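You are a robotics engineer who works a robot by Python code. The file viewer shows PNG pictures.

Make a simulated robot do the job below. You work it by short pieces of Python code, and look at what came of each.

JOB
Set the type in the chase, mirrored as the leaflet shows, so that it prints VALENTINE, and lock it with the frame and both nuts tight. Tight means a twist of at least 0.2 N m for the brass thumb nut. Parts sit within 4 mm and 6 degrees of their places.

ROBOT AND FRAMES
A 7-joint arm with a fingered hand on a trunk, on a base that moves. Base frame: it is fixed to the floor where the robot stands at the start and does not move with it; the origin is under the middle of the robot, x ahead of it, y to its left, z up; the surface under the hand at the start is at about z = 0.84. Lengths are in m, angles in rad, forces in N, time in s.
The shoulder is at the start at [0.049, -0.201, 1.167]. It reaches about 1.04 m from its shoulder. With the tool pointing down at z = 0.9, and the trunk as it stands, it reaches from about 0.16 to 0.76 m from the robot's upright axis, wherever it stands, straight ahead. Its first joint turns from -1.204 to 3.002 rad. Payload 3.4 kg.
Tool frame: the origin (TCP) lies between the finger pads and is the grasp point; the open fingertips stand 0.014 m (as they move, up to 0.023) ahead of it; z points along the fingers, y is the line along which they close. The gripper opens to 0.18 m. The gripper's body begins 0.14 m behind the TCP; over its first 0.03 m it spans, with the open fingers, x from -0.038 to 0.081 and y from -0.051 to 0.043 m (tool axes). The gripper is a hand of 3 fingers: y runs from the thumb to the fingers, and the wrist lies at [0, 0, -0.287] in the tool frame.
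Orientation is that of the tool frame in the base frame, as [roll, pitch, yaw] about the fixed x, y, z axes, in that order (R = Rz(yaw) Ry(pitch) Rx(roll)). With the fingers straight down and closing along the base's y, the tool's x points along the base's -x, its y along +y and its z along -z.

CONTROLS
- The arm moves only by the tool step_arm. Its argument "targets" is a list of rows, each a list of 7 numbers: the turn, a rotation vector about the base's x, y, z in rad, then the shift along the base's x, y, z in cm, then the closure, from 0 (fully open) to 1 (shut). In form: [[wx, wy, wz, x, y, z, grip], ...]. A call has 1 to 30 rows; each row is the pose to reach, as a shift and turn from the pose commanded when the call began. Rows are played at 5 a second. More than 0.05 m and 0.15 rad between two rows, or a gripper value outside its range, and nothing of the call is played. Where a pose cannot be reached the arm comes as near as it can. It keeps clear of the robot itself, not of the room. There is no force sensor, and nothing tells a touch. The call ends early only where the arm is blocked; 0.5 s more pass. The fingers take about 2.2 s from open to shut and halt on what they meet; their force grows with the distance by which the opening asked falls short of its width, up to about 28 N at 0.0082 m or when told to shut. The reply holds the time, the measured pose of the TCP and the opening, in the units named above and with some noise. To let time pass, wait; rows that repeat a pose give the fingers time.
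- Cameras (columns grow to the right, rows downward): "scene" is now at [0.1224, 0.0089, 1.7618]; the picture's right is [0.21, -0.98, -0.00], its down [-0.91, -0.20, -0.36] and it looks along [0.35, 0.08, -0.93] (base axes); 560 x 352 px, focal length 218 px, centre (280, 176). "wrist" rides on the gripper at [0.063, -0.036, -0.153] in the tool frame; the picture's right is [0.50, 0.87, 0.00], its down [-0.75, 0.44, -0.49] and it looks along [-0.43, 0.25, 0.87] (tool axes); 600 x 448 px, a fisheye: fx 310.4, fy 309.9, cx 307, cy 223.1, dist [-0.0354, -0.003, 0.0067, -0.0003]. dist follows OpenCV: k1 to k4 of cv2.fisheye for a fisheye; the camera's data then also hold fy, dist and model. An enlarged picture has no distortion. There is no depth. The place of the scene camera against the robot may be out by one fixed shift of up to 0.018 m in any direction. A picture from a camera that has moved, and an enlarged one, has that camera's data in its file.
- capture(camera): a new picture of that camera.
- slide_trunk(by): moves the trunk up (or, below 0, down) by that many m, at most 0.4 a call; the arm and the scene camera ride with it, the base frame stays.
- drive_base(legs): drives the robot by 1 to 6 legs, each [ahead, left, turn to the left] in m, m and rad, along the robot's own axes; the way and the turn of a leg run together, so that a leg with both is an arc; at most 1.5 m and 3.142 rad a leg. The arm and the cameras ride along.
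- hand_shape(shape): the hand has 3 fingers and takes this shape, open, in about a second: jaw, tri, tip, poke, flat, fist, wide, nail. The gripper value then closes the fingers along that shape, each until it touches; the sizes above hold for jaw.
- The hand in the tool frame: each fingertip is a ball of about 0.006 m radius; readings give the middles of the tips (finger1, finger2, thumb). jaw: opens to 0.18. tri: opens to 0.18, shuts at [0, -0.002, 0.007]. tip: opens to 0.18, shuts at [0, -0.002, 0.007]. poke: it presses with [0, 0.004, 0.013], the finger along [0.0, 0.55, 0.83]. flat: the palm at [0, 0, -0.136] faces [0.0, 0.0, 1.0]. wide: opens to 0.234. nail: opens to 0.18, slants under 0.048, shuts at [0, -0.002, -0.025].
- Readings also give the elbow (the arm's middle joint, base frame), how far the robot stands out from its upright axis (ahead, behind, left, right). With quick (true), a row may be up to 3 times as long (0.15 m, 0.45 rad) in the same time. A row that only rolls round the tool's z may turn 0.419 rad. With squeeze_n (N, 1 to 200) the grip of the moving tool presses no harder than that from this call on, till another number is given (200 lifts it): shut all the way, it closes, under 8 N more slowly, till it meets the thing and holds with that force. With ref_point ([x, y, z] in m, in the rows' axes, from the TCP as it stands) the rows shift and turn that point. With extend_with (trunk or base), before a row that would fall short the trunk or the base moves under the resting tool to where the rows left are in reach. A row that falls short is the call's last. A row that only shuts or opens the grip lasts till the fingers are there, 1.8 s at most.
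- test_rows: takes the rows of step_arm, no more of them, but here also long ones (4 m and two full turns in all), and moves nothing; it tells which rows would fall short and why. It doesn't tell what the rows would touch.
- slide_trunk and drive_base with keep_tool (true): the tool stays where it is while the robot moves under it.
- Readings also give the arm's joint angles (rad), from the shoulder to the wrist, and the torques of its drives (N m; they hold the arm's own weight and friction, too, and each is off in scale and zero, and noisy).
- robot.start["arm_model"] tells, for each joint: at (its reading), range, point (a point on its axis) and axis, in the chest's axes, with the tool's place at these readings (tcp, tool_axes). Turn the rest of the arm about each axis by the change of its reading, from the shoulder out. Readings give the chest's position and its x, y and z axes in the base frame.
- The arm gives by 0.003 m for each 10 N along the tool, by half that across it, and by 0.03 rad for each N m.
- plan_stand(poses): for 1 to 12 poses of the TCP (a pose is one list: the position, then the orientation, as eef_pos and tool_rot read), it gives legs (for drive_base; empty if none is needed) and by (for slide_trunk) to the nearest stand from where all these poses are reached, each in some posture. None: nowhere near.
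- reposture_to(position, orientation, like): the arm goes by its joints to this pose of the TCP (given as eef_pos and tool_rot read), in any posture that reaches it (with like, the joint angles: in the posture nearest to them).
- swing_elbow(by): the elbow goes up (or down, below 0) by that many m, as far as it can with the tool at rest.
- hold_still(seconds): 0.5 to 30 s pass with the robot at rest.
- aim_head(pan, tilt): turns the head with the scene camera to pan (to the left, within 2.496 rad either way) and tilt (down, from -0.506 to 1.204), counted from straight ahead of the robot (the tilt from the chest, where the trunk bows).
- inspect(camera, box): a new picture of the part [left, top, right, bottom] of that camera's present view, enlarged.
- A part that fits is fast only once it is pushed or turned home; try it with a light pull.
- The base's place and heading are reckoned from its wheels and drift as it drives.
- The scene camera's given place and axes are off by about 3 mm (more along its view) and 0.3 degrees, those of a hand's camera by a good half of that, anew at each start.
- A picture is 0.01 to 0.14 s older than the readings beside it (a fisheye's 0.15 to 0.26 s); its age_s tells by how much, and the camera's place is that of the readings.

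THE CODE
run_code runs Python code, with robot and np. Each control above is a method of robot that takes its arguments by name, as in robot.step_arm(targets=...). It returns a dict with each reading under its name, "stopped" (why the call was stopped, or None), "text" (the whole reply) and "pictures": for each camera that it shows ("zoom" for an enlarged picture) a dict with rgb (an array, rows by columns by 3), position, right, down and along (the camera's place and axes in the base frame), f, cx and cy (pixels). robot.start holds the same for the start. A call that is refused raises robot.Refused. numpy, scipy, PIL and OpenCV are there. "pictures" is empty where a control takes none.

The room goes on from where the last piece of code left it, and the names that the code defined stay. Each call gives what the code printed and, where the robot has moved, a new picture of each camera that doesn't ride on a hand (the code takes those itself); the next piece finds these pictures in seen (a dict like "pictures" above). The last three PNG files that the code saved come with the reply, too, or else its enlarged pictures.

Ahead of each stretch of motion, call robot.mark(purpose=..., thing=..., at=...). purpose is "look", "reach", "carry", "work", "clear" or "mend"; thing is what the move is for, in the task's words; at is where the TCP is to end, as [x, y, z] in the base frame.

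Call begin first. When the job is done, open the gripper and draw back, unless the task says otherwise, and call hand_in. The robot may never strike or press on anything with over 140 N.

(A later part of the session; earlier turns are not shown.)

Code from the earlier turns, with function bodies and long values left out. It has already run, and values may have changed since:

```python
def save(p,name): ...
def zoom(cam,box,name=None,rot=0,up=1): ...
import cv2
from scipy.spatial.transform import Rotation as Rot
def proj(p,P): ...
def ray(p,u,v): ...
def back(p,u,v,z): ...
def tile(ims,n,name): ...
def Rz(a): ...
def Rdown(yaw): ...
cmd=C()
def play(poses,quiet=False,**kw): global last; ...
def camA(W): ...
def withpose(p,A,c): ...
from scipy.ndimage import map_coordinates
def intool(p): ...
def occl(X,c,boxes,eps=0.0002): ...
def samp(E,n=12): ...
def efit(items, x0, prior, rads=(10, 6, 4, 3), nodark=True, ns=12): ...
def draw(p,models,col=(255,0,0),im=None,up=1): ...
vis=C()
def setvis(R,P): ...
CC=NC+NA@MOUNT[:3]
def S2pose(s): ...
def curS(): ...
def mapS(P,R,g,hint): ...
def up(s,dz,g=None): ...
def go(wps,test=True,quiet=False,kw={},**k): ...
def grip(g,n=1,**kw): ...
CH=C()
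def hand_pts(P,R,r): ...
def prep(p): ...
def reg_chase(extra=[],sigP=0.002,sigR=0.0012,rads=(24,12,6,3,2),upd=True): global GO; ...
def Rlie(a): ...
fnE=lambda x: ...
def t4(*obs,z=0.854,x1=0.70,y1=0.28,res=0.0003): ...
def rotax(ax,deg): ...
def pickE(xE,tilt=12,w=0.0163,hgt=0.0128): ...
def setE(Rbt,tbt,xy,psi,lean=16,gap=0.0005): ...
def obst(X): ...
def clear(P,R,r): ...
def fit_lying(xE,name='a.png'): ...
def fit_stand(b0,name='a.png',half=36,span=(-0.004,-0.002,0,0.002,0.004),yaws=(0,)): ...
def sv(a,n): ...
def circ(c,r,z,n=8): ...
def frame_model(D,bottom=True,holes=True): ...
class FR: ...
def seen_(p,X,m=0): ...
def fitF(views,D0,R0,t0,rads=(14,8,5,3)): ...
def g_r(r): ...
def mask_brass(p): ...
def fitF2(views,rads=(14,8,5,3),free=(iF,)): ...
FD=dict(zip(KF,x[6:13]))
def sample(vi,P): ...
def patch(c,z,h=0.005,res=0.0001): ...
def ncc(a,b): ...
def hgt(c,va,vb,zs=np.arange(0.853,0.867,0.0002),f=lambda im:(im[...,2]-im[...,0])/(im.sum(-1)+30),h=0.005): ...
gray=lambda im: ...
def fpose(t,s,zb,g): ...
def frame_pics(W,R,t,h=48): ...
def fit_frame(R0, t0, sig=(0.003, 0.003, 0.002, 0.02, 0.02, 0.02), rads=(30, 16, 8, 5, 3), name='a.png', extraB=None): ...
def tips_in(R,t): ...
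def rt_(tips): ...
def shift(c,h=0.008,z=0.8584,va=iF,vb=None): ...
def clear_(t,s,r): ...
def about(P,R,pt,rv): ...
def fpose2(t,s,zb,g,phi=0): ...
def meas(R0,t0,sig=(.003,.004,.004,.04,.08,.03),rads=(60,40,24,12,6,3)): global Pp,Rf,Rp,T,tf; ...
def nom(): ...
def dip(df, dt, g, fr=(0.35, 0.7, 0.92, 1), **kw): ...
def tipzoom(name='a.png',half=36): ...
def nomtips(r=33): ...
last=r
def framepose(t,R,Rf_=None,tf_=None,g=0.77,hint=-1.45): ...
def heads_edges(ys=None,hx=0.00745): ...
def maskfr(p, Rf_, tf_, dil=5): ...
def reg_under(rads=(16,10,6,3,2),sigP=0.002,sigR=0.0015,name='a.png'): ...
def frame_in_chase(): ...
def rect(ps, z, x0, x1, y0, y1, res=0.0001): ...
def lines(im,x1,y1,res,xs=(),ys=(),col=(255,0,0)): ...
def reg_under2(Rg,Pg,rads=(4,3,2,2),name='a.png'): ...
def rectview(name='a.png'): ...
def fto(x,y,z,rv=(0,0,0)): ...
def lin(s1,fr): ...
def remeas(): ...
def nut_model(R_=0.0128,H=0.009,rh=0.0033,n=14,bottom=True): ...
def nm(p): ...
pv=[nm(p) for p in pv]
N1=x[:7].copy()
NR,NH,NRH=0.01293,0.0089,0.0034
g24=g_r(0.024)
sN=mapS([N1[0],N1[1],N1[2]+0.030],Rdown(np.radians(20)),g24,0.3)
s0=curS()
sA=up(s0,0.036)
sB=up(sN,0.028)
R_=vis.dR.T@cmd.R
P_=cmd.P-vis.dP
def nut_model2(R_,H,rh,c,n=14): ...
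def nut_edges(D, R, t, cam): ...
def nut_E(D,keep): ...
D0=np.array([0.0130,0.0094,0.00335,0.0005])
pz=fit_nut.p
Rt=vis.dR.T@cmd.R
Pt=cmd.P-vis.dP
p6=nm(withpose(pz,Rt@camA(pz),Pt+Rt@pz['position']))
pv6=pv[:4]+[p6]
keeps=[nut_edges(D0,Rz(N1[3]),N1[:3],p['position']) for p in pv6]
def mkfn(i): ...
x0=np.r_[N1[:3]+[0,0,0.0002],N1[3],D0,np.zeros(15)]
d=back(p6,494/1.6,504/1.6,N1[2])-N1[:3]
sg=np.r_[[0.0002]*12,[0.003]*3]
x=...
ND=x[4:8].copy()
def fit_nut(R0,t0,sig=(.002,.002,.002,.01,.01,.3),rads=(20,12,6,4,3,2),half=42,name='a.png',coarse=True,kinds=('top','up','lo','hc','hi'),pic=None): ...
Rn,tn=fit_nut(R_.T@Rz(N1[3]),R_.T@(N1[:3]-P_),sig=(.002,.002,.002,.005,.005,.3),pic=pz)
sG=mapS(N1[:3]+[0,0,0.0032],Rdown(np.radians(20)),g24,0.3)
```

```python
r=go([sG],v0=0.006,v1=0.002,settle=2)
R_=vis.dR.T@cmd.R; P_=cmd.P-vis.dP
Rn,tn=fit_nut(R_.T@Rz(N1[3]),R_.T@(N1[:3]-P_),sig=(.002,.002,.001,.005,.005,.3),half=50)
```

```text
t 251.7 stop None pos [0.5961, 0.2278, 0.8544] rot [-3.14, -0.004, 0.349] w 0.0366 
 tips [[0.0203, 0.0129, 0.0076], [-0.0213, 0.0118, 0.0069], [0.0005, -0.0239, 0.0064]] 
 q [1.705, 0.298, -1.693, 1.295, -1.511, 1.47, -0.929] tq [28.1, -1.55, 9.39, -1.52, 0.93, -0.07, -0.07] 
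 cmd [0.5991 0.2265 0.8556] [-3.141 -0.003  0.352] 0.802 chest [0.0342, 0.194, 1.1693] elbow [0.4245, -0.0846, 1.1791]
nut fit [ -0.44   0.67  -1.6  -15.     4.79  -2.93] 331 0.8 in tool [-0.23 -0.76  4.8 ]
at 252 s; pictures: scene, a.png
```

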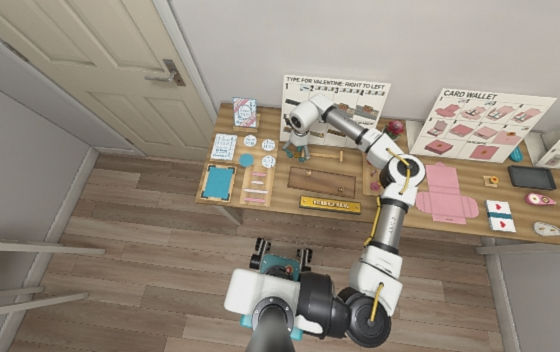

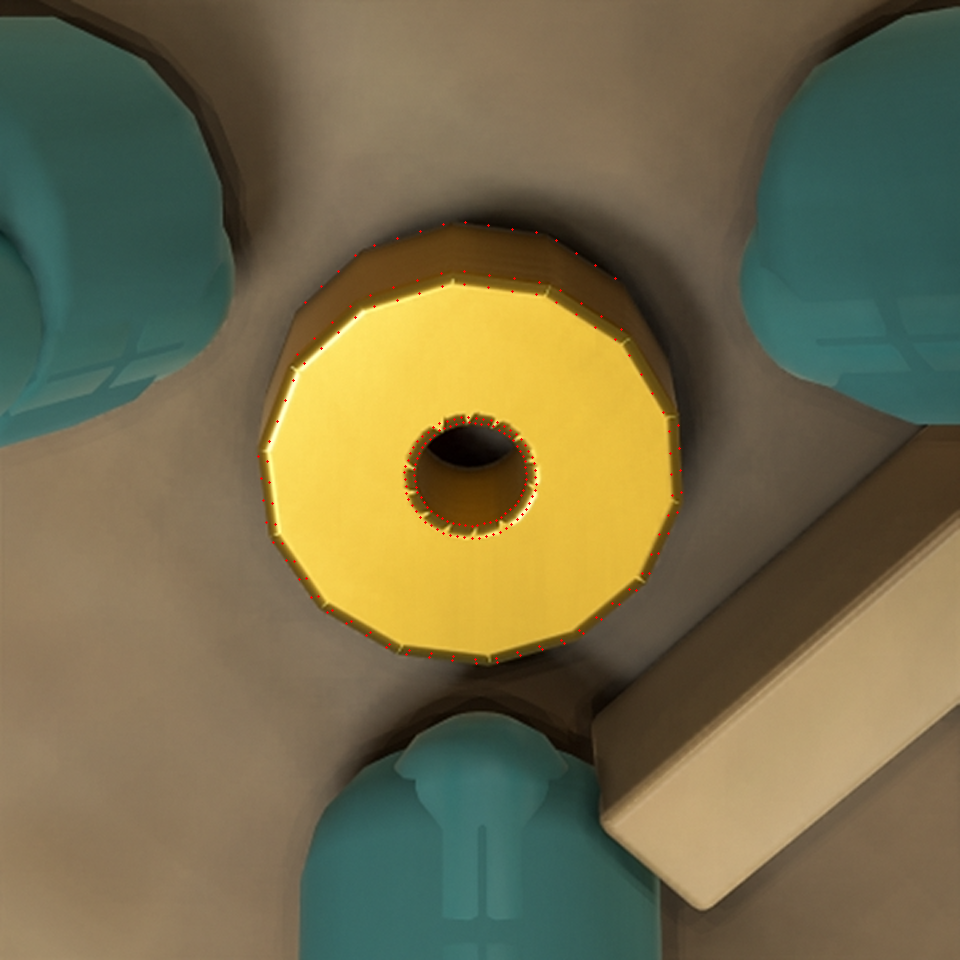

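```python
P1=cmd.P+cmd.R@np.array([tn[0]*0.5,tn[1]*0.6,0.0014])
r=play([(P1,cmd.R,g24),(P1,cmd.R,0.90)],squeeze_n=12); print(rt_(r['fingertips']))
Rn,tn=fit_nut(Rn,np.array([0,0,0.0034]),sig=(.002,.002,.001,.03,.03,.3),half=50)
print(Rot.from_matrix(Rn).as_euler('xyz'))
```

```text
t 253.3 stop None pos [0.5958, 0.2271, 0.8539] rot [-3.14, -0.004, 0.349] w 0.0229 
 tips [[0.0137, 0.0083, 0.0059], [-0.0151, 0.0091, 0.0067], [0.0004, -0.0151, 0.0054]] 
 q [1.702, 0.298, -1.695, 1.295, -1.511, 1.468, -0.927] tq [27.89, -2.03, 8.97, -1.72, 0.8, -0.13, -0.06] 
 cmd [0.5988 0.2269 0.8542] [-3.141 -0.003  0.352] 0.9 chest [0.0337, 0.194, 1.1693] elbow [0.427, -0.0857, 1.1782]
[[16.   0.3  5.9]
 [17.6 -0.3  6.7]
 [15.1  0.4  5.4]]
nut fit [ 0.87 -0.46  0.76 13.49 -0.1  -9.41] 273 0.83 in tool [0.71 0.68 2.63]
[ 3.14003222 -0.00462437  0.2984356 ]
at 253 s; pictures: scene, a.png
```

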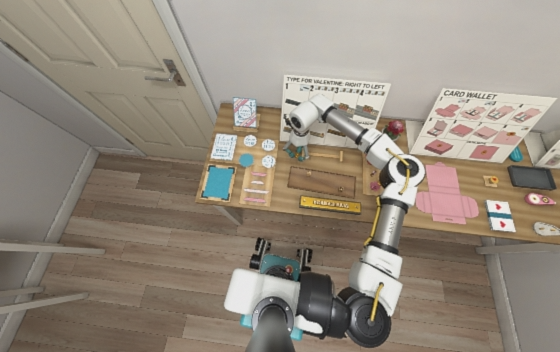

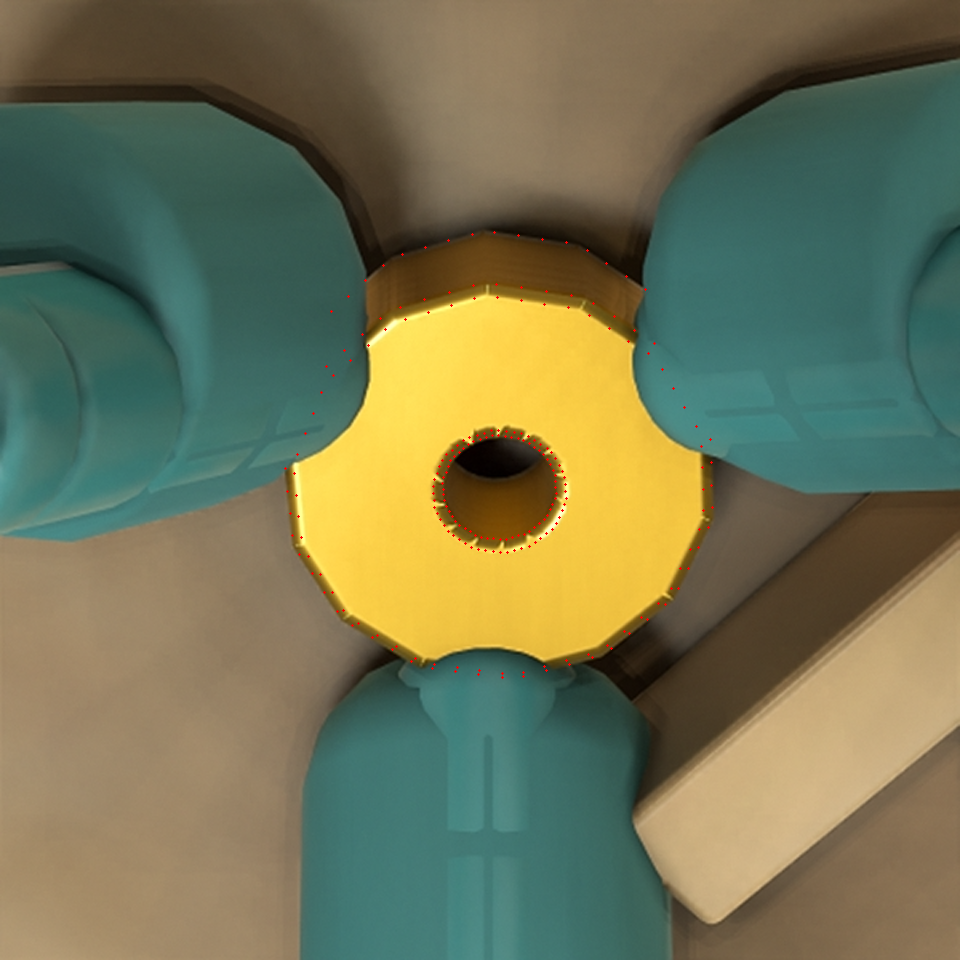

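```python
STUD={'L':CH.t+CH.R@[-0.0001,0.1108,0.0117],'R':CH.t+CH.R@[-0.0001,-0.1109,0.0117]}
vis.dP=np.array([0.0027,-0.0025,0.0012]); vis.dR=Rot.from_rotvec([0.002,0.0,0.005]).as_matrix()
def nutpose(top,yaw,g,tn_=None):
    tn_=tn if tn_ is None else tn_; R=Rdown(yaw); return mapS(np.array(top)-R@tn_,R,g,yaw)
Y0=np.radians(153)
sE=nutpose(STUD['L']+[0,0,0.017],Y0,0.90); s0=curS(); sA=up(s0,0.042); sA[3]+=0.0
sB=up(sE,0.012); sB[:2]+=[0.008,0.003]; sB[3]-=0.08
print(sA,sB,sE)
robot.mark(purpose='carry',thing='brass thumb nut',at=[float(v) for v in STUD['L']+[0,0,0.008]])
r=go([sA,sB,sE],v0=0.006,settle=3,blend=0.015,w=0.145)
Rn,tn=fit_nut(Rn,tn,sig=(.002,.002,.001,.03,.03,.3),half=50,name='b.png'); print(Rot.from_matrix(Rn).as_euler('xyz')); save(fit_nut.W,'w.png')
```

```text
[ 0.59881625  0.22690264  0.89622925  0.35206585  0.0015045  -0.00299775
  0.9       ] [0.39101399 0.15622819 0.90383283 2.59535376 0.00199999 0.000005
 0.9       ] [0.38301399 0.15322819 0.89183283 2.67535376 0.00199999 0.000005
 0.9       ]
t 258.6 stop None pos [0.3813, 0.1539, 0.8919] rot [3.14, -0.004, 2.67] w 0.0233 
 tips [[0.0148, 0.008, 0.0068], [-0.015, 0.0083, 0.0058], [-0.0004, -0.0157, 0.0071]] 
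 q [1.724, 0.62, -1.606, 2.101, -1.529, 1.545, -2.758] tq [21.89, -1.93, 8.74, -1.05, 0.99, -0.01, -0.03] 
 cmd [0.383  0.1532 0.8918] [ 3.14  -0.001  2.675] 0.9 chest [0.0326, 0.1932, 1.169] elbow [0.3792, -0.1999, 1.1866]
nut fit [ 0.27  0.69  0.56  1.7  -0.31 23.31] 250 0.55 in tool [1.18 0.1  2.08]
[-3.14134879 -0.00430586  0.27512803]
at 259 s; pictures: scene, b.png, w.png
```

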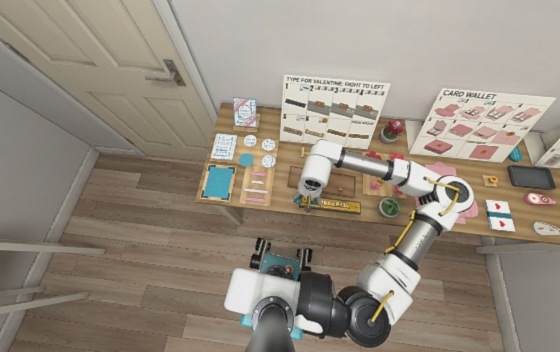

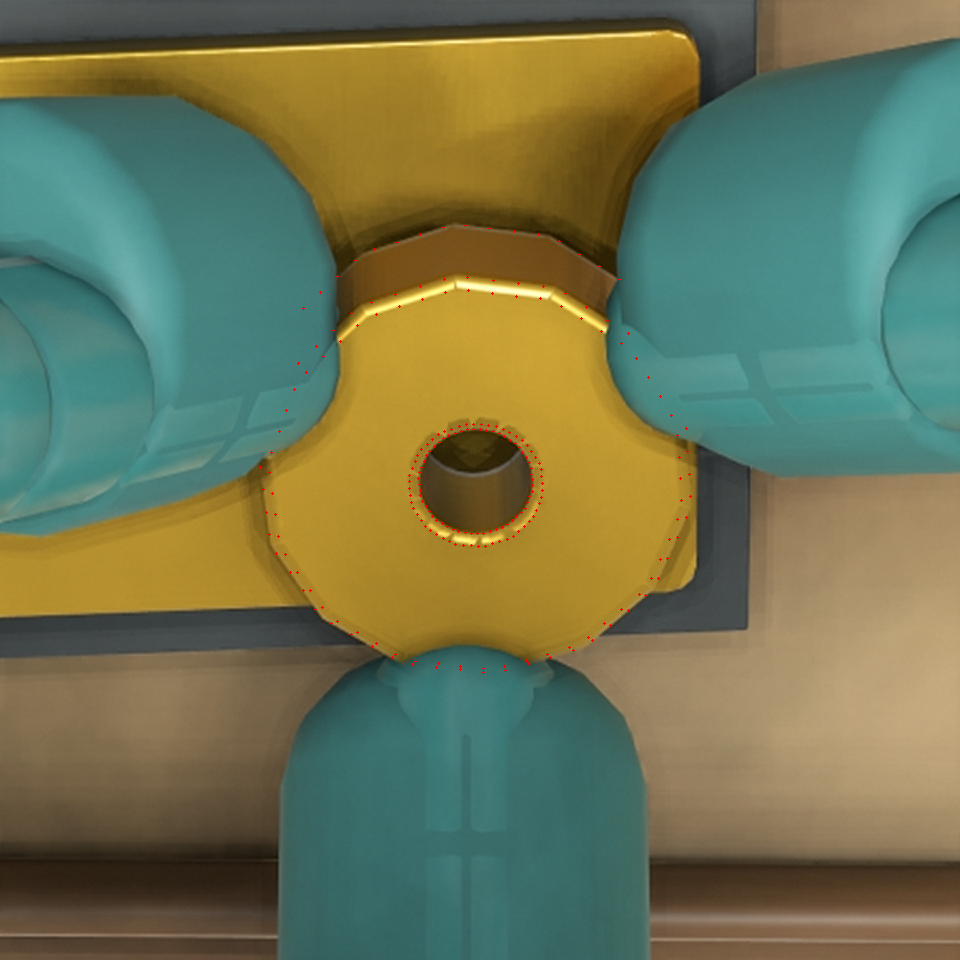

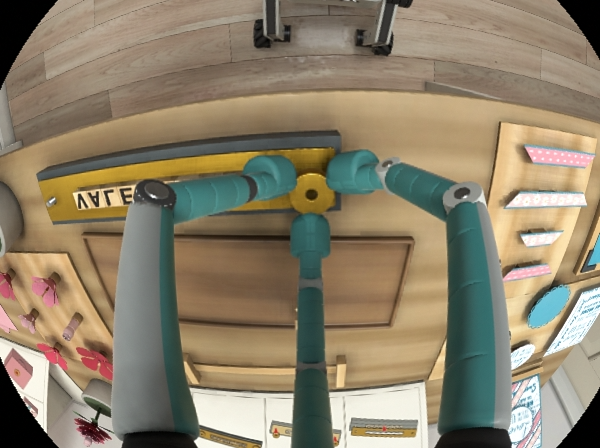

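```python
FIC=np.array([0.00073,-0.00052,-0.0014])   # frame in the chase: x,y,yaw
def asm_model():
    D=CH.D; A=lambda *a:np.array(a,float); E=[]
    def rect_(w,l,z,R=np.eye(3),t=np.zeros(3),m=0.0,n=10,ne=2):
        out=[]
        for s in (1,-1):
            ys=np.linspace(-l/2+m,l/2-m,n+1); out+=[(R@A(s*w/2,a,z)+t,R@A(s*w/2,b,z)+t) for a,b in zip(ys[:-1],ys[1:])]
            xs=np.linspace(-w/2+m,w/2-m,ne+1); out+=[(R@A(a,s*l/2,z)+t,R@A(b,s*l/2,z)+t) for a,b in zip(xs[:-1],xs[1:])]
        return out
    E+=rect_(D['Wo'],D['Lo'],0,ne=6); R=Rz(FIC[2]); t=A(FIC[0],FIC[1],0)
    E+=rect_(FD['W'],FD['L'],FD['th'],R,t,0.002,ne=5); E+=rect_(FD['W'],FD['L'],0.0002,R,t,0.002,ne=5)
    B=[([-D['Wo']/2,-D['Lo']/2,-0.018],[D['Wo']/2,D['Lo']/2,0]),([FIC[0]-FD['W']/2+.0002,FIC[1]-FD['L']/2,0],[FIC[0]+FD['W']/2-.0002,FIC[1]+FD['L']/2,FD['th']]),([-.0072,-.073,0],[.0078,.071,.0122])]
    return E,B
def handmask(p,tips,nut=None):
    prep(p); h,w=p['rgb'].shape[:2]; hsv=cv2.cvtColor(np.asarray(p['rgb']).astype(np.uint8),cv2.COLOR_RGB2HSV)
    m=cv2.dilate(((hsv[...,0]>70)&(hsv[...,0]<96)&(hsv[...,1]>70)).astype(np.uint8),np.ones((13,13)))
    r=np.mean([np.hypot(*t[:2]) for t in tips])
    for Q in hand_pts(np.zeros(3),np.eye(3),r):
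        for q in Q[12:]if np.linalg.norm(Q[0])<np.linalg.norm(Q[-1]) else Q[:-12]:
            d=(q-p['position'])@p['along']
            if d>0.02:
                u,v=proj(p,q)
                if abs(u)<3000 and abs(v)<3000: cv2.circle(m,(int(u),int(v)),int(p['f']*0.0125/d),1,-1)
    if nut is not None:
        M=nut_model2(ND[0]+0.0006,ND[1],ND[2],0); X=np.vstack([M['up'],M['lo']])@nut[0].T+nut[1]
        cv2.fillConvexPoly(m,cv2.convexHull(np.clip(proj(p,X),-3000,3000).round().astype(np.int32)),1)
    p['teal']=m>0; return p
def reg_asm(nut=None,rads=(30,18,10,5,3,2),sigP=0.002,sigR=0.003,name='a.png',pics=None,ys=np.linspace(-0.112,0.112,6)):
    Rg=vis.dR.T@cmd.R; Pg=cmd.P-vis.dP
    if pics is None:
        W=robot.capture(camera='wrist')['pictures']['wrist']; q=intool(W); pics=[]
        for y in ys:
            X=Rg.T@(CH.t+CH.R@[0,y,0]-Pg); u,v=proj(q,X); h=float(np.clip(310*0.036/np.linalg.norm(X-CC),36,70))
            if -10<u<610 and -10<v<458:
                u=min(max(u,h),600-h); v=min(max(v,h),448-h); pics.append(handmask(intool(zoom('wrist',[int(u-h),int(v-h),int(u+h),int(v+h)])),last['fingertips'],nut))
        reg_asm.W=W
    reg_asm.ps=pics; E,B=asm_model()
    def tp_(x): return Rot.from_rotvec(x[3:]).as_matrix()@Rg,Pg+x[:3]
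    def fn(x):
        R,P=tp_(x); return E,B,R.T@CH.R,R.T@(CH.t-P)
    x=efit([(q_,fn) for q_ in pics],np.zeros(6),lambda x:np.r_[x[:3]/sigP,x[3:5]/sigR,x[5]/0.006],rads=rads,nodark=False,ns=6)
    print('asm reg: shift mm',(x[:3]*1000).round(2),'mrad',(x[3:]*1000).round(1),efit.n,round(efit.rms,2)); ims=[]
    for q_ in pics:
        im=np.array(q_['rgb']).astype(np.uint8); E_,B_,R_,t_=fn(x); X,T_=samp(E_,8); ok=~occl(X,R_.T@(q_['position']-t_),B_)
        for u,v in proj(q_,X[ok]@R_.T+t_):
            if 0<=u<im.shape[1]-1 and 0<=v<im.shape[0]-1 and not q_['teal'][int(v),int(u)]: cv2.circle(im,(int(round(u)),int(round(v))),1,(255,0,0),-1)
        ims.append(im)
    tile(ims,3,name); setvis(*tp_(x))
def nut_vs(side):
    t=CH.R.T@(vis.P+vis.R@tn-STUD[side]); R=CH.R.T@vis.R@Rn
    print('nut top from stud top (chase axes) mm',(t*1000).round(2),'gap to frame',round((t[2]+0.0117-FD['th']-ND[1])*1000,2),'tilt mrad',(R[:2,2]*1000).round(1),'yaw deg',round(np.degrees(np.arctan2(R[1,0],R[0,0])),1)); return t
reg_asm(nut=(Rn,tn)); nut_vs('L')
```

```text
asm reg: shift mm [ 1.08 -0.26 -0.27] mrad [ 3.8 -1.  -3.8] 528 0.33
vis [0.3814 0.1555 0.8904] [ 3.1378 -0.0009  2.6666] cmd-vis mm [ 1.62 -2.24  1.47] mrad [-1.8  1.   8.8]
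nut top from stud top (chase axes) mm [ 0.35 -0.59 17.29] gap to frame 15.74 tilt mrad [-4.  -0.3] yaw deg 131.7
at 259 s; pictures: a.png
```

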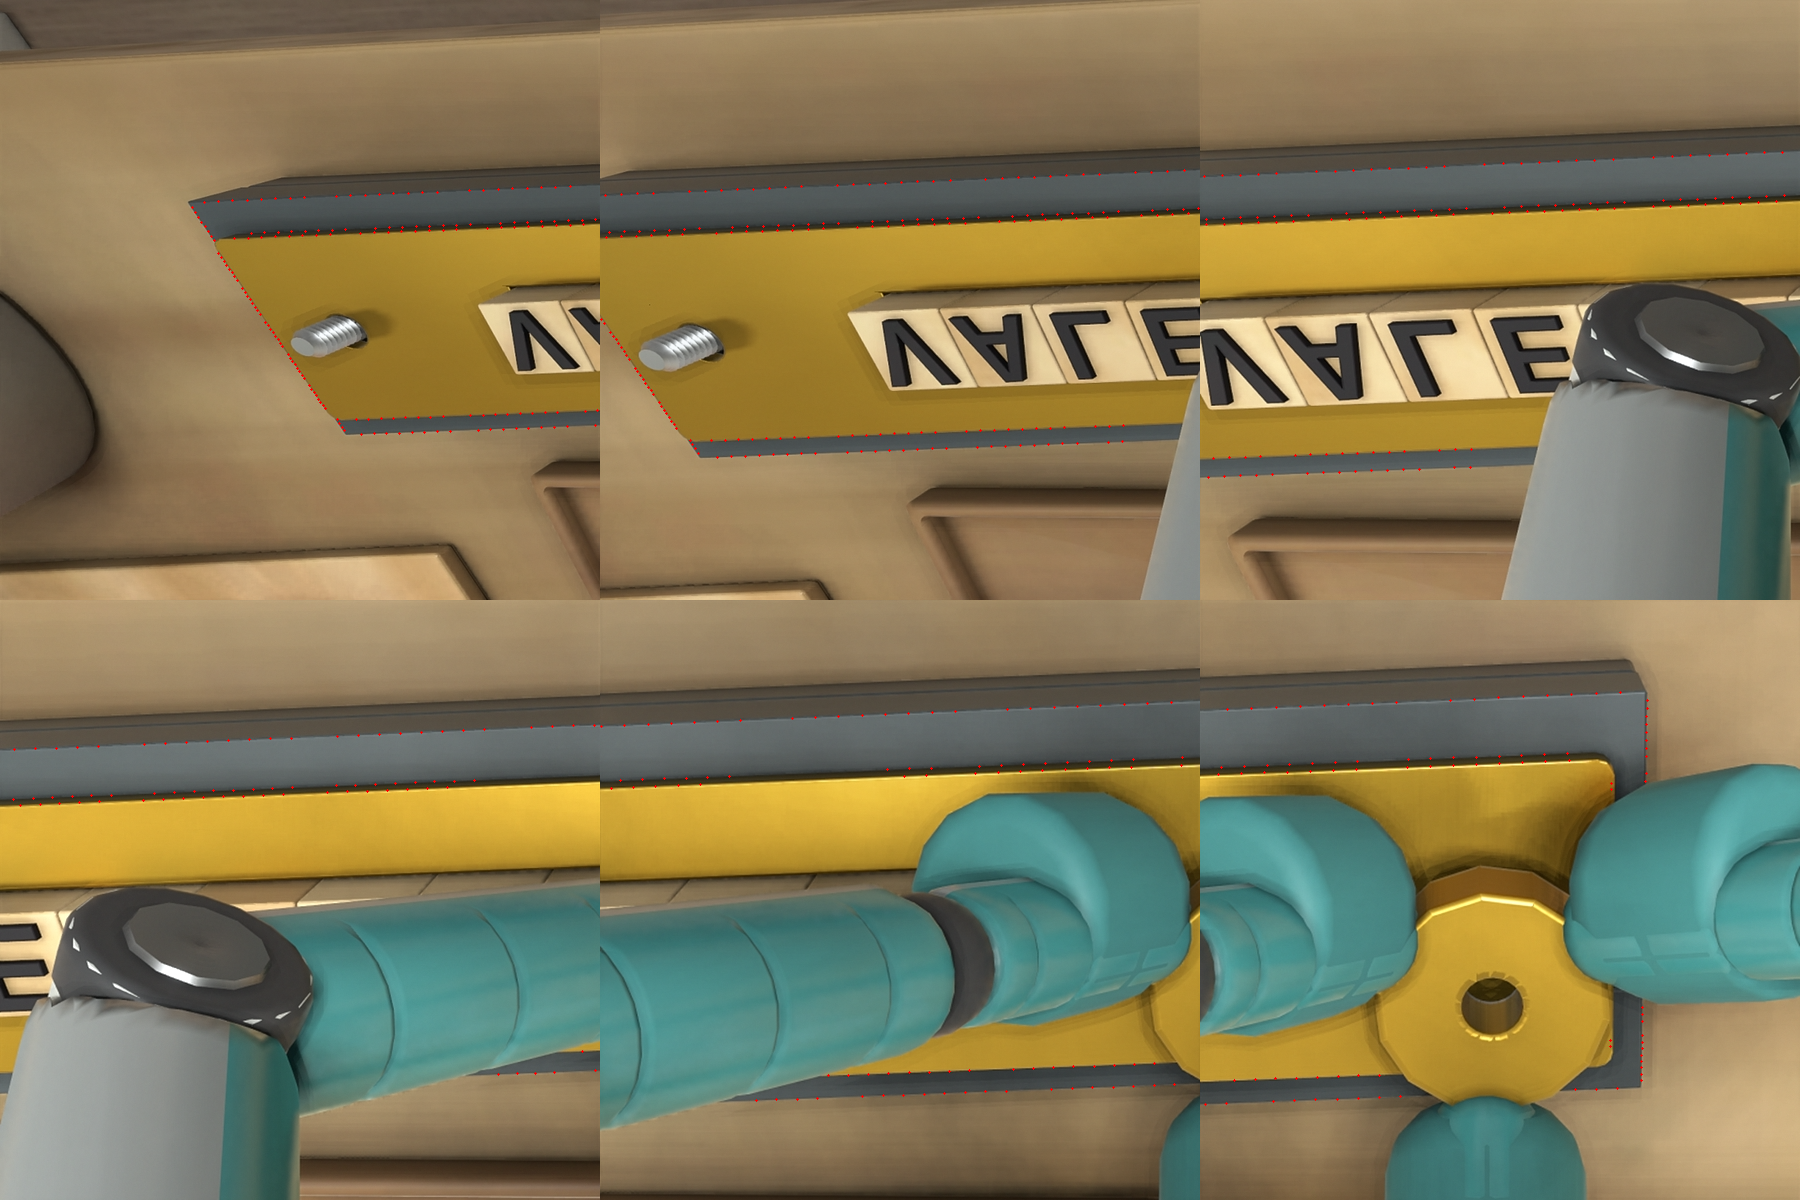

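```python
ZF=CH.t[2]+FD['th']
def nutat(side,gap,yaw,g,tn_=None): return nutpose([STUD[side][0],STUD[side][1],ZF+gap/1000+ND[1]],yaw,g,tn_)
def nutmeas(side,half=50,**k):
    global Rn,tn
    Rn,tn=fit_nut(Rn,tn,sig=(.002,.002,.001,.03,.03,.3),half=half,name='b.png',**k); print('nut rot in tool',Rot.from_matrix(Rn).as_euler('xyz').round(3))
    reg_asm(nut=(Rn,tn),name='c.png'); import os; os.remove('c.png'); return nut_vs(side)
s=nutat('L',5.2,Y0,0.90); s0=curS(); print((s-s0).round(4)); ps=[]
for f_,fz in [(0.7,0.2),(1,0.45),(1,0.65),(1,0.82),(1,0.95),(1,1),(1,1)]:
    q=s0+(s-s0)*f_; q[2]=s0[2]+(s[2]-s0[2])*fz; ps.append(S2pose(q))
r=play(ps); cmd.yaw=s[3]
nutmeas('L')
```

```text
[-0.0004  0.0006 -0.0105  0.0038 -0.0038  0.0009  0.    ]
t 260.1 stop None pos [0.3813, 0.1556, 0.8801] rot [-3.139, -0.002, 2.677] w 0.0221 
 tips [[0.0148, 0.008, 0.0068], [-0.015, 0.0083, 0.0058], [-0.0003, -0.0155, 0.0071]] 
 q [1.71, 0.611, -1.618, 2.1, -1.55, 1.539, -2.759] tq [21.28, -1.63, 8.84, -0.87, 0.84, 0.27, -0.07] 
 cmd [0.3826 0.1538 0.8813] [-3.14  -0.     2.679] 0.9 chest [0.0326, 0.1933, 1.169] elbow [0.3819, -0.1995, 1.1841]
nut fit [ -0.38   0.63  -0.3  -21.06 -14.61 -19.15] 257 0.63 in tool [ 0.98 -0.61  2.37]
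nut rot in tool [3.121 0.011 0.294]
asm reg: shift mm [ 0.17 -0.27  1.51] mrad [-2.6 -0.   5.3] 532 0.37
vis [0.3812 0.1558 0.8813] [-3.1393  0.0012  2.6757] cmd-vis mm [ 1.45 -1.97 -0.04] mrad [0.8 1.  3.4]
nut top from stud top (chase axes) mm [-0.07 -1.    7.96] gap to frame 6.42 tilt mrad [ -8.3 -19. ] yaw deg 131.2
at 260 s; pictures: scene, b.png
```

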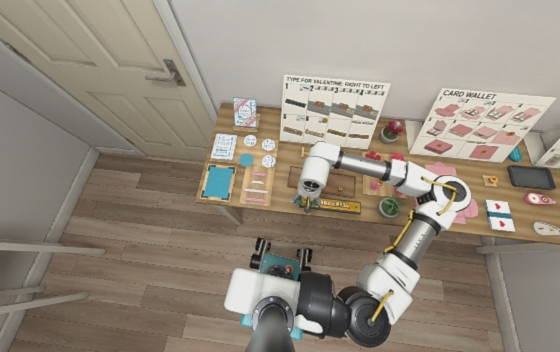

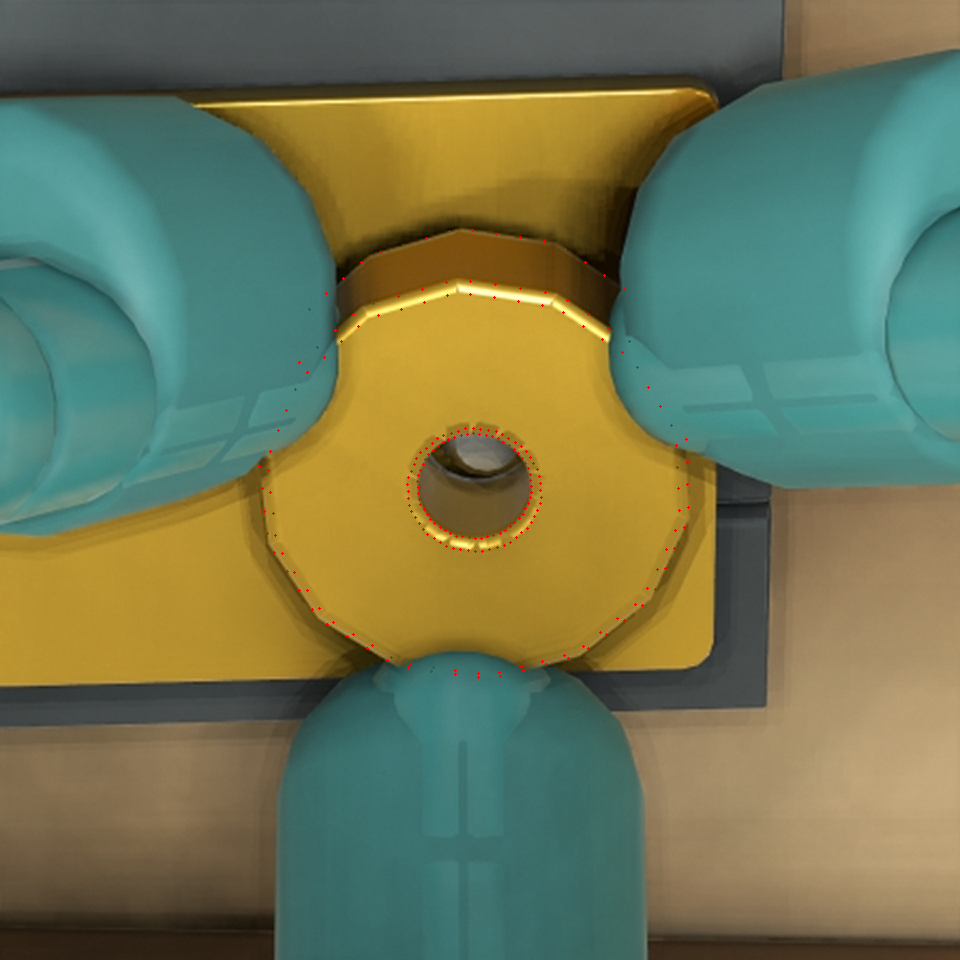

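```python
robot.mark(purpose='work',thing='brass thumb nut',at=[float(v) for v in STUD['L']+[0,0,0.004]])
def turn(ang,dz=0,step=0.40,ax=None,shift=np.zeros(3),g=None,settle=2,pre=0,ease=True):
    # roll clockwise by ang (rad) round the nut's axis, sinking dz (m)
    g=cmd.g if g is None else g; ax=np.array([tn[0],tn[1],0]) if ax is None else ax
    n=int(np.ceil(abs(ang)/step+(0.9 if ease else 0))); w=np.ones(n)
    if ease and n>2: w[0]=0.6; w[-1]=0.5
    f=np.cumsum(w)/w.sum(); c=cmd.P+cmd.R@ax; ps=[]
    for k in range(pre): ps.append((cmd.P+shift*(k+1)/pre,cmd.R,g))
    for f_ in f:
        R=cmd.R@Rz(ang*f_); ps.append((c+(shift if pre else shift*f_)-R@ax-[0,0,dz*f_],R,g))
    return ps+[ps[-1]]*settle
ps=turn(np.pi/2,dz=0.0003,shift=CH.R@np.array([0.0001,0.0008,-0.0022]),pre=2,settle=3)
r=play(ps); cmd.yaw-=np.pi/2
nutmeas('L')
```

```text
t 262.3 stop None pos [0.3786, 0.1539, 0.8778] rot [-3.14, -0.004, 1.104] w 0.0233 
 tips [[0.0161, 0.0073, 0.0058], [-0.0139, 0.0085, 0.006], [-0.0003, -0.0155, 0.0071]] 
 q [1.728, 0.616, -1.634, 2.11, -1.546, 1.522, -1.183] tq [22.22, -1.03, 8.97, -0.99, 0.69, 0.22, -0.01] 
 cmd [0.3816 0.1533 0.8788] [-3.142  0.002  1.108] 0.9 chest [0.0326, 0.1946, 1.1666] elbow [0.3795, -0.1973, 1.1862]
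nut fit [  0.67  -0.59  -1.23  -6.65   8.07 102.93] 257 0.71 in tool [1.46 0.18 3.58]
nut rot in tool [ 3.114 -0.     0.191]
asm reg: shift mm [-0.84 -0.58 -1.44] mrad [0.6 4.2 7.2] 488 0.68
vis [0.3793 0.1547 0.8774] [-3.1388  0.0037  1.1121] cmd-vis mm [ 2.29 -1.38  1.41] mrad [ 0.3 -3.2 -3.8]
nut top from stud top (chase axes) mm [ 0.05 -0.72  2.8 ] gap to frame 1.25 tilt mrad [-15.7  20.3] yaw deg 47.5
at 262 s; pictures: scene, b.png
```

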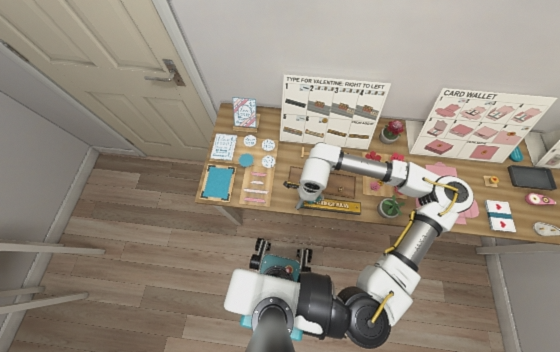

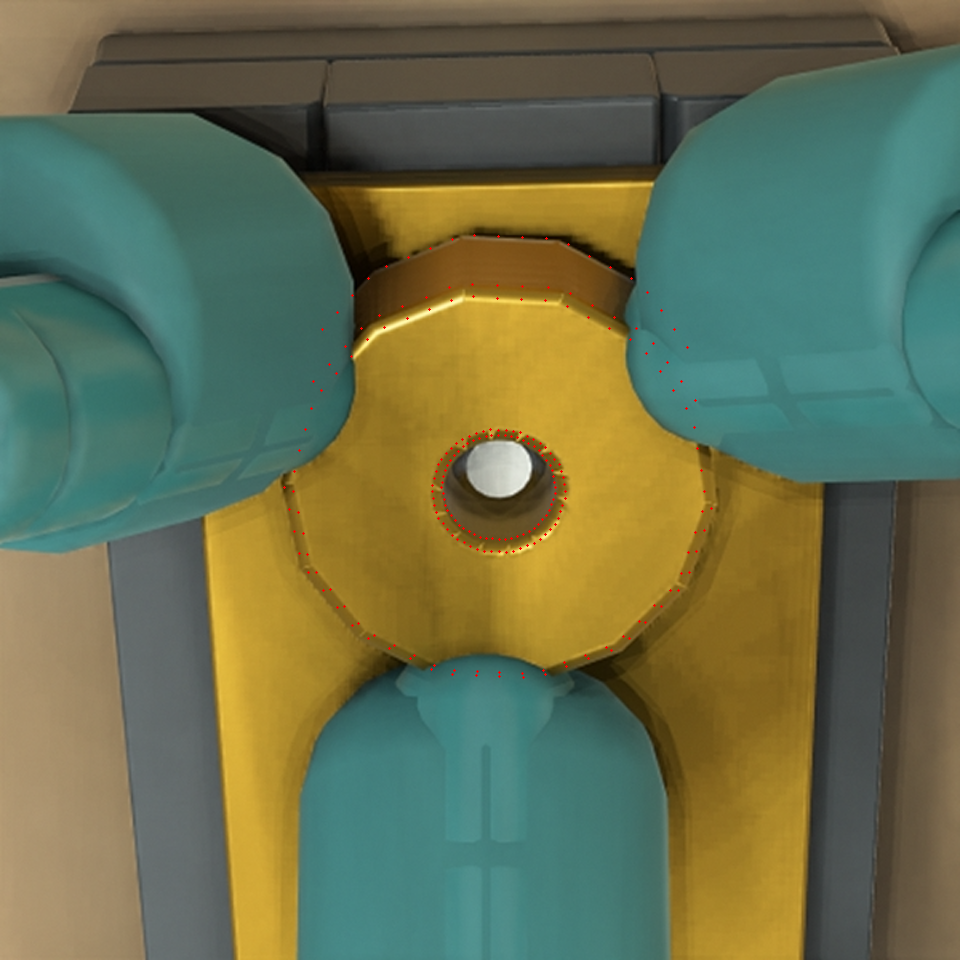

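```python
ps=turn(2.0,dz=0.0006,settle=3,ax=np.array([0.0011,0,0]))
r=play(ps); cmd.yaw-=2.0
print(rt_(r['fingertips']))
nutmeas('L')
```

```text
t 264.1 stop None pos [0.3795, 0.156, 0.8792] rot [3.14, 0.0, -0.898] w 0.0234 
 tips [[0.0153, 0.0078, 0.0059], [-0.014, 0.007, 0.0065], [0.0001, -0.0151, 0.0066]] 
 q [1.754, 0.609, -1.66, 2.108, -1.534, 1.503, 0.82] tq [21.15, -2.68, 8.43, -0.91, 1.6, 0.48, 0.0] 
 cmd [0.3814 0.1552 0.8782] [ 3.14  -0.001 -0.892] 0.9 chest [0.0334, 0.1946, 1.1659] elbow [0.382, -0.1966, 1.1923]
[[17.2 -0.9  5.9]
 [15.6  0.9  6.5]
 [15.1  0.1  6.6]]
nut fit [ -0.22  -0.09  -0.07  32.12  -3.29 -26.57] 264 0.71 in tool [1.23 0.23 3.66]
nut rot in tool [-3.137  0.003  0.218]
asm reg: shift mm [0.46 1.09 1.32] mrad [ 4.4 -1.6  1.5] 708 0.58
vis [0.3796 0.1577 0.8781] [ 3.1411  0.0035 -0.8864] cmd-vis mm [ 1.83 -2.47  0.09] mrad [-4.1 -1.6 -5.3]
nut top from stud top (chase axes) mm [ 0.16 -0.1   3.44] gap to frame 1.9 tilt mrad [-3.2 -1.6] yaw deg -68.6
at 264 s; pictures: scene, b.png
```

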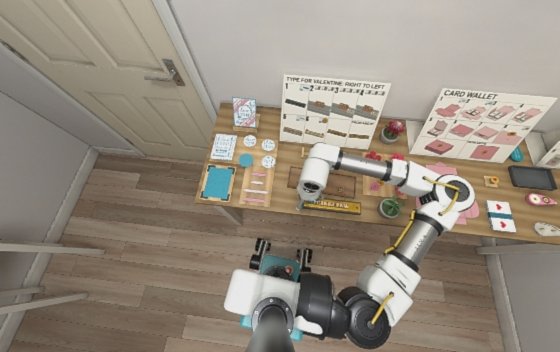

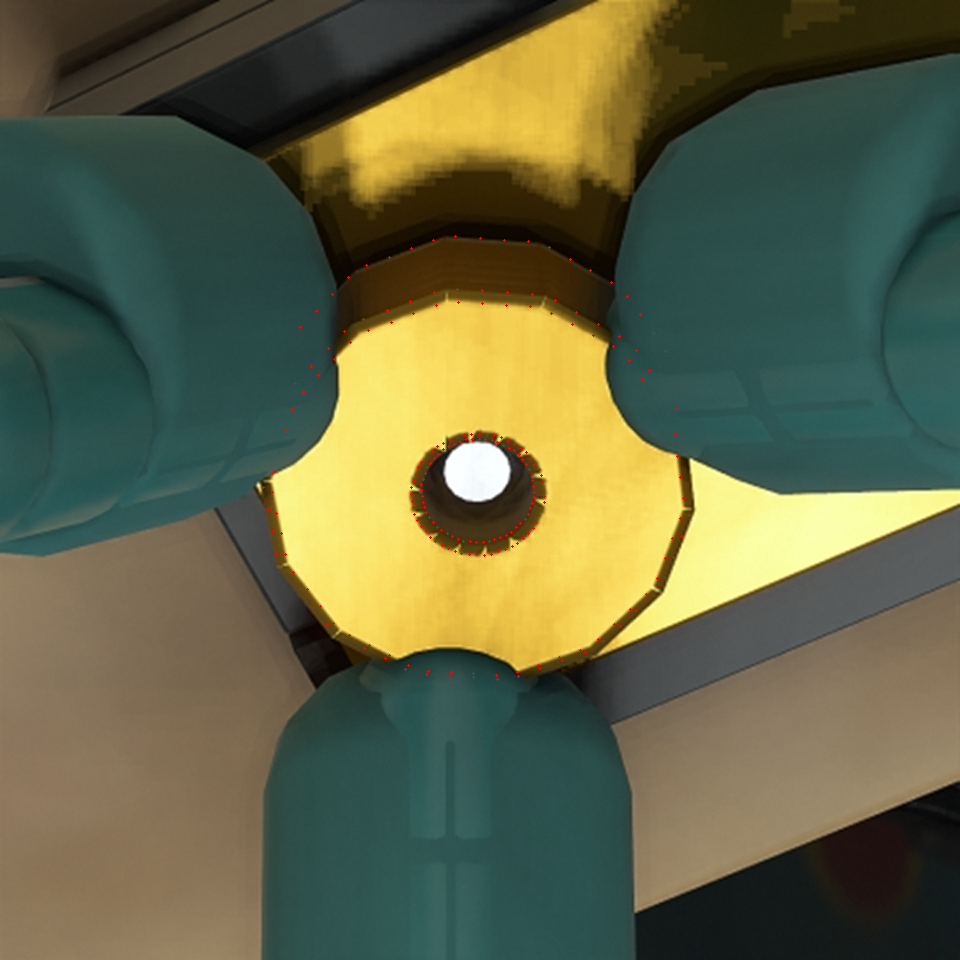

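```python
def stud_depth(d0=0.003,r0=0.0019):
    p=fit_nut.p; a=np.linspace(0,2*np.pi,25)
    def fn(x):
        P=np.c_[x[1]*np.cos(a),x[1]*np.sin(a),np.zeros(25)]; return list(zip(P[:-1],P[1:])),[],Rn,tn+Rn@[0,0,-x[0]]+x[2]*p['right']
    # coarse: bright, unsaturated blob near the hole
    hsv=cv2.cvtColor(np.asarray(p['rgb']).astype(np.uint8),cv2.COLOR_RGB2HSV); c=proj(p,tn); yy,xx=np.mgrid[:hsv.shape[0],:hsv.shape[1]]
    rr=np.linalg.norm(proj(p,tn+ND[2]*p['right'])-c); ins=(np.hypot(xx-c[0],yy-c[1])<rr*1.1)&(hsv[...,1]<60); V=hsv[...,2]*ins; m=V>0.75*np.percentile(V[ins],95)
    cb=np.array([xx[m].mean(),yy[m].mean()]); ds=np.linspace(0,0.008,81); uv=proj(p,tn+np.outer(-ds,Rn[:,2])); d0=ds[np.abs(uv[:,1]-cb[1]).argmin()]
    x=efit([(p,fn)],[d0,r0,0],lambda x:(x-[d0,r0,0])/[.002,.0003,.001],rads=(5,3,2),nodark=False,ns=3)
    print('stud top below nut top mm',round(x[0]*1000,2),'(blob',round(d0*1000,2),') r',round(x[1]*1000,2),'side',round(x[2]*1000,2),'-> gap',round(x[0]*1000-1.55,2)); return x[0]
stud_depth()
ps=turn(2.05,dz=0.0003,settle=3,ax=np.array([0.0011,0,0]))
r=play(ps); cmd.yaw-=2.05
print(rt_(r['fingertips']))
nutmeas('L'); stud_depth()
```

```text
stud top below nut top mm 3.38 (blob 3.5 ) r 2.01 side -0.0 -> gap 1.83
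t 266.2 stop None pos [0.3792, 0.1554, 0.8772] rot [-3.14, -0.003, -2.943] w 0.0235 
 tips [[0.0154, 0.0069, 0.0063], [-0.0143, 0.0079, 0.0059], [-0.0001, -0.0164, 0.0074]] 
 q [1.766, 0.606, -1.688, 2.1, -1.529, 1.482, 2.859] tq [21.39, -3.1, 8.9, -1.19, 1.44, -0.35, -0.05] 
 cmd [0.3832 0.1545 0.8779] [-3.14  -0.001 -2.942] 0.9 chest [0.0328, 0.1928, 1.1695] elbow [0.381, -0.1942, 1.2002]
[[16.8 -1.7  6.3]
 [16.3  0.3  5.9]
 [16.4 -0.1  7.4]]
nut fit [ 0.17  0.38  2.15 -2.6   1.39 14.22] 238 0.6 in tool [ 1.47 -0.09  1.5 ]
nut rot in tool [-3.139  0.002  0.204]
asm reg: shift mm [-0.14 -0.21 -0.3 ] mrad [-2.  -1.   0.5] 689 0.55
vis [0.3812 0.1568 0.8775] [ 3.1409 -0.0015 -2.9359] cmd-vis mm [ 1.96 -2.26  0.39] mrad [-2.2 -0.6 -5.8]
nut top from stud top (chase axes) mm [-0.24 -0.22  5.  ] gap to frame 3.45 tilt mrad [3.3 1.5] yaw deg 174.8
stud top below nut top mm 3.56 (blob 2.9 ) r 1.98 side -0.0 -> gap 2.01
at 266 s; pictures: scene, b.png
```

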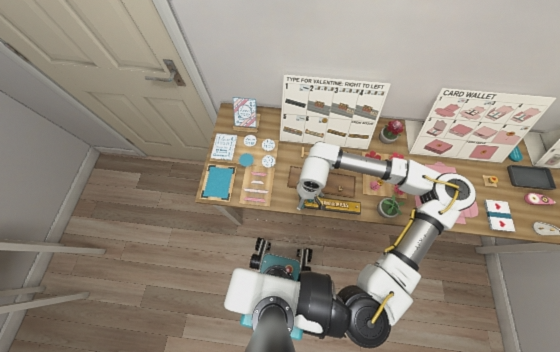

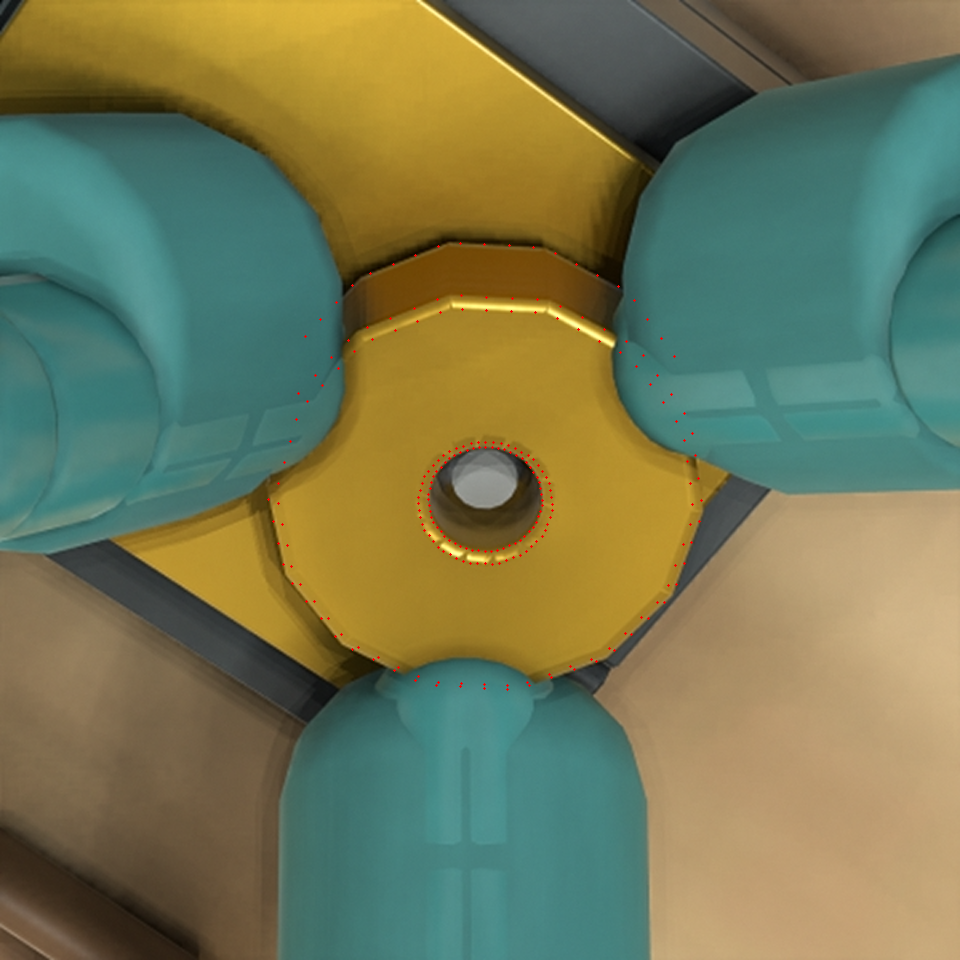

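```python
NP=[(fit_nut.p,Rn.copy(),tn.copy(),vis.R.copy(),vis.P.copy())]
gN=g_r(0.0228)
r=grip(gN,1)
# unwind, ending centred on the stud
Yend=np.radians(157); ang=-(Yend-cmd.yaw); print(ang)
dPe=np.array([0.00162,-0.00224,0.0008])
Pend=np.array([STUD['L'][0],STUD['L'][1],0.8775])+dPe
ps=turn(ang,step=0.415,ax=np.zeros(3),shift=Pend-cmd.P,settle=3)
print(len(ps)); r=play(ps); cmd.yaw=Yend
vis.dP=dPe.copy(); vis.dR=Rot.from_rotvec([-0.001,0.001,0.006]).as_matrix()
tn=np.array([0,0,0.0032]); nutmeas('L'); stud_depth(); NP.append((fit_nut.p,Rn.copy(),tn.copy(),vis.R.copy(),vis.P.copy()))
```

```text
t 267.8 stop None pos [0.3794, 0.1556, 0.8768] rot [-3.14, -0.003, -2.941] w 0.0331 
 tips [[0.0187, 0.0123, 0.007], [-0.02, 0.011, 0.0076], [-0.0004, -0.0234, 0.0062]] 
 q [1.765, 0.606, -1.688, 2.098, -1.531, 1.482, 2.857] tq [22.3, -1.38, 8.93, -1.16, 0.97, 0.03, -0.05] 
 cmd [0.3832 0.1545 0.8779] [-3.14  -0.001 -2.942] 0.816 chest [0.0326, 0.1929, 1.1695] elbow [0.3803, -0.1974, 1.1983]
-5.681850443122054
18
t 271.5 stop None pos [0.379, 0.1546, 0.8773] rot [-3.141, -0.003, 2.736] w 0.0324 
 tips [[0.0187, 0.0123, 0.007], [-0.02, 0.0117, 0.0075], [-0.0004, -0.0234, 0.0062]] 
 q [1.698, 0.614, -1.62, 2.103, -1.56, 1.532, -2.815] tq [21.22, -1.89, 8.87, -1.29, 1.01, 0.07, -0.08] 
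 cmd [0.3816 0.1544 0.8783] [-3.14 -0.    2.74] 0.816 chest [0.0312, 0.1936, 1.1728] elbow [0.3814, -0.1989, 1.1805]
nut fit [ -0.    -0.06   1.51  -1.94   2.53 160.69] 290 0.61 in tool [-0.02  0.06  1.7 ]
nut rot in tool [-3.141 -0.001  0.043]
asm reg: shift mm [-0.12 -0.27 -0.49] mrad [ 3.3  0.4 -7.6] 554 0.4
vis [0.3799 0.1564 0.877 ] [ 3.1394 -0.0014  2.7266] cmd-vis mm [ 1.74 -1.97  1.29] mrad [-4.3  0.6 13.6]
nut top from stud top (chase axes) mm [-0.1  -0.21  4.32] gap to frame 2.78 tilt mrad [-0.4 -1.8] yaw deg 148.5
stud top below nut top mm 3.55 (blob 3.0 ) r 1.97 side -0.0 -> gap 2.0
at 272 s; pictures: scene, b.png
```

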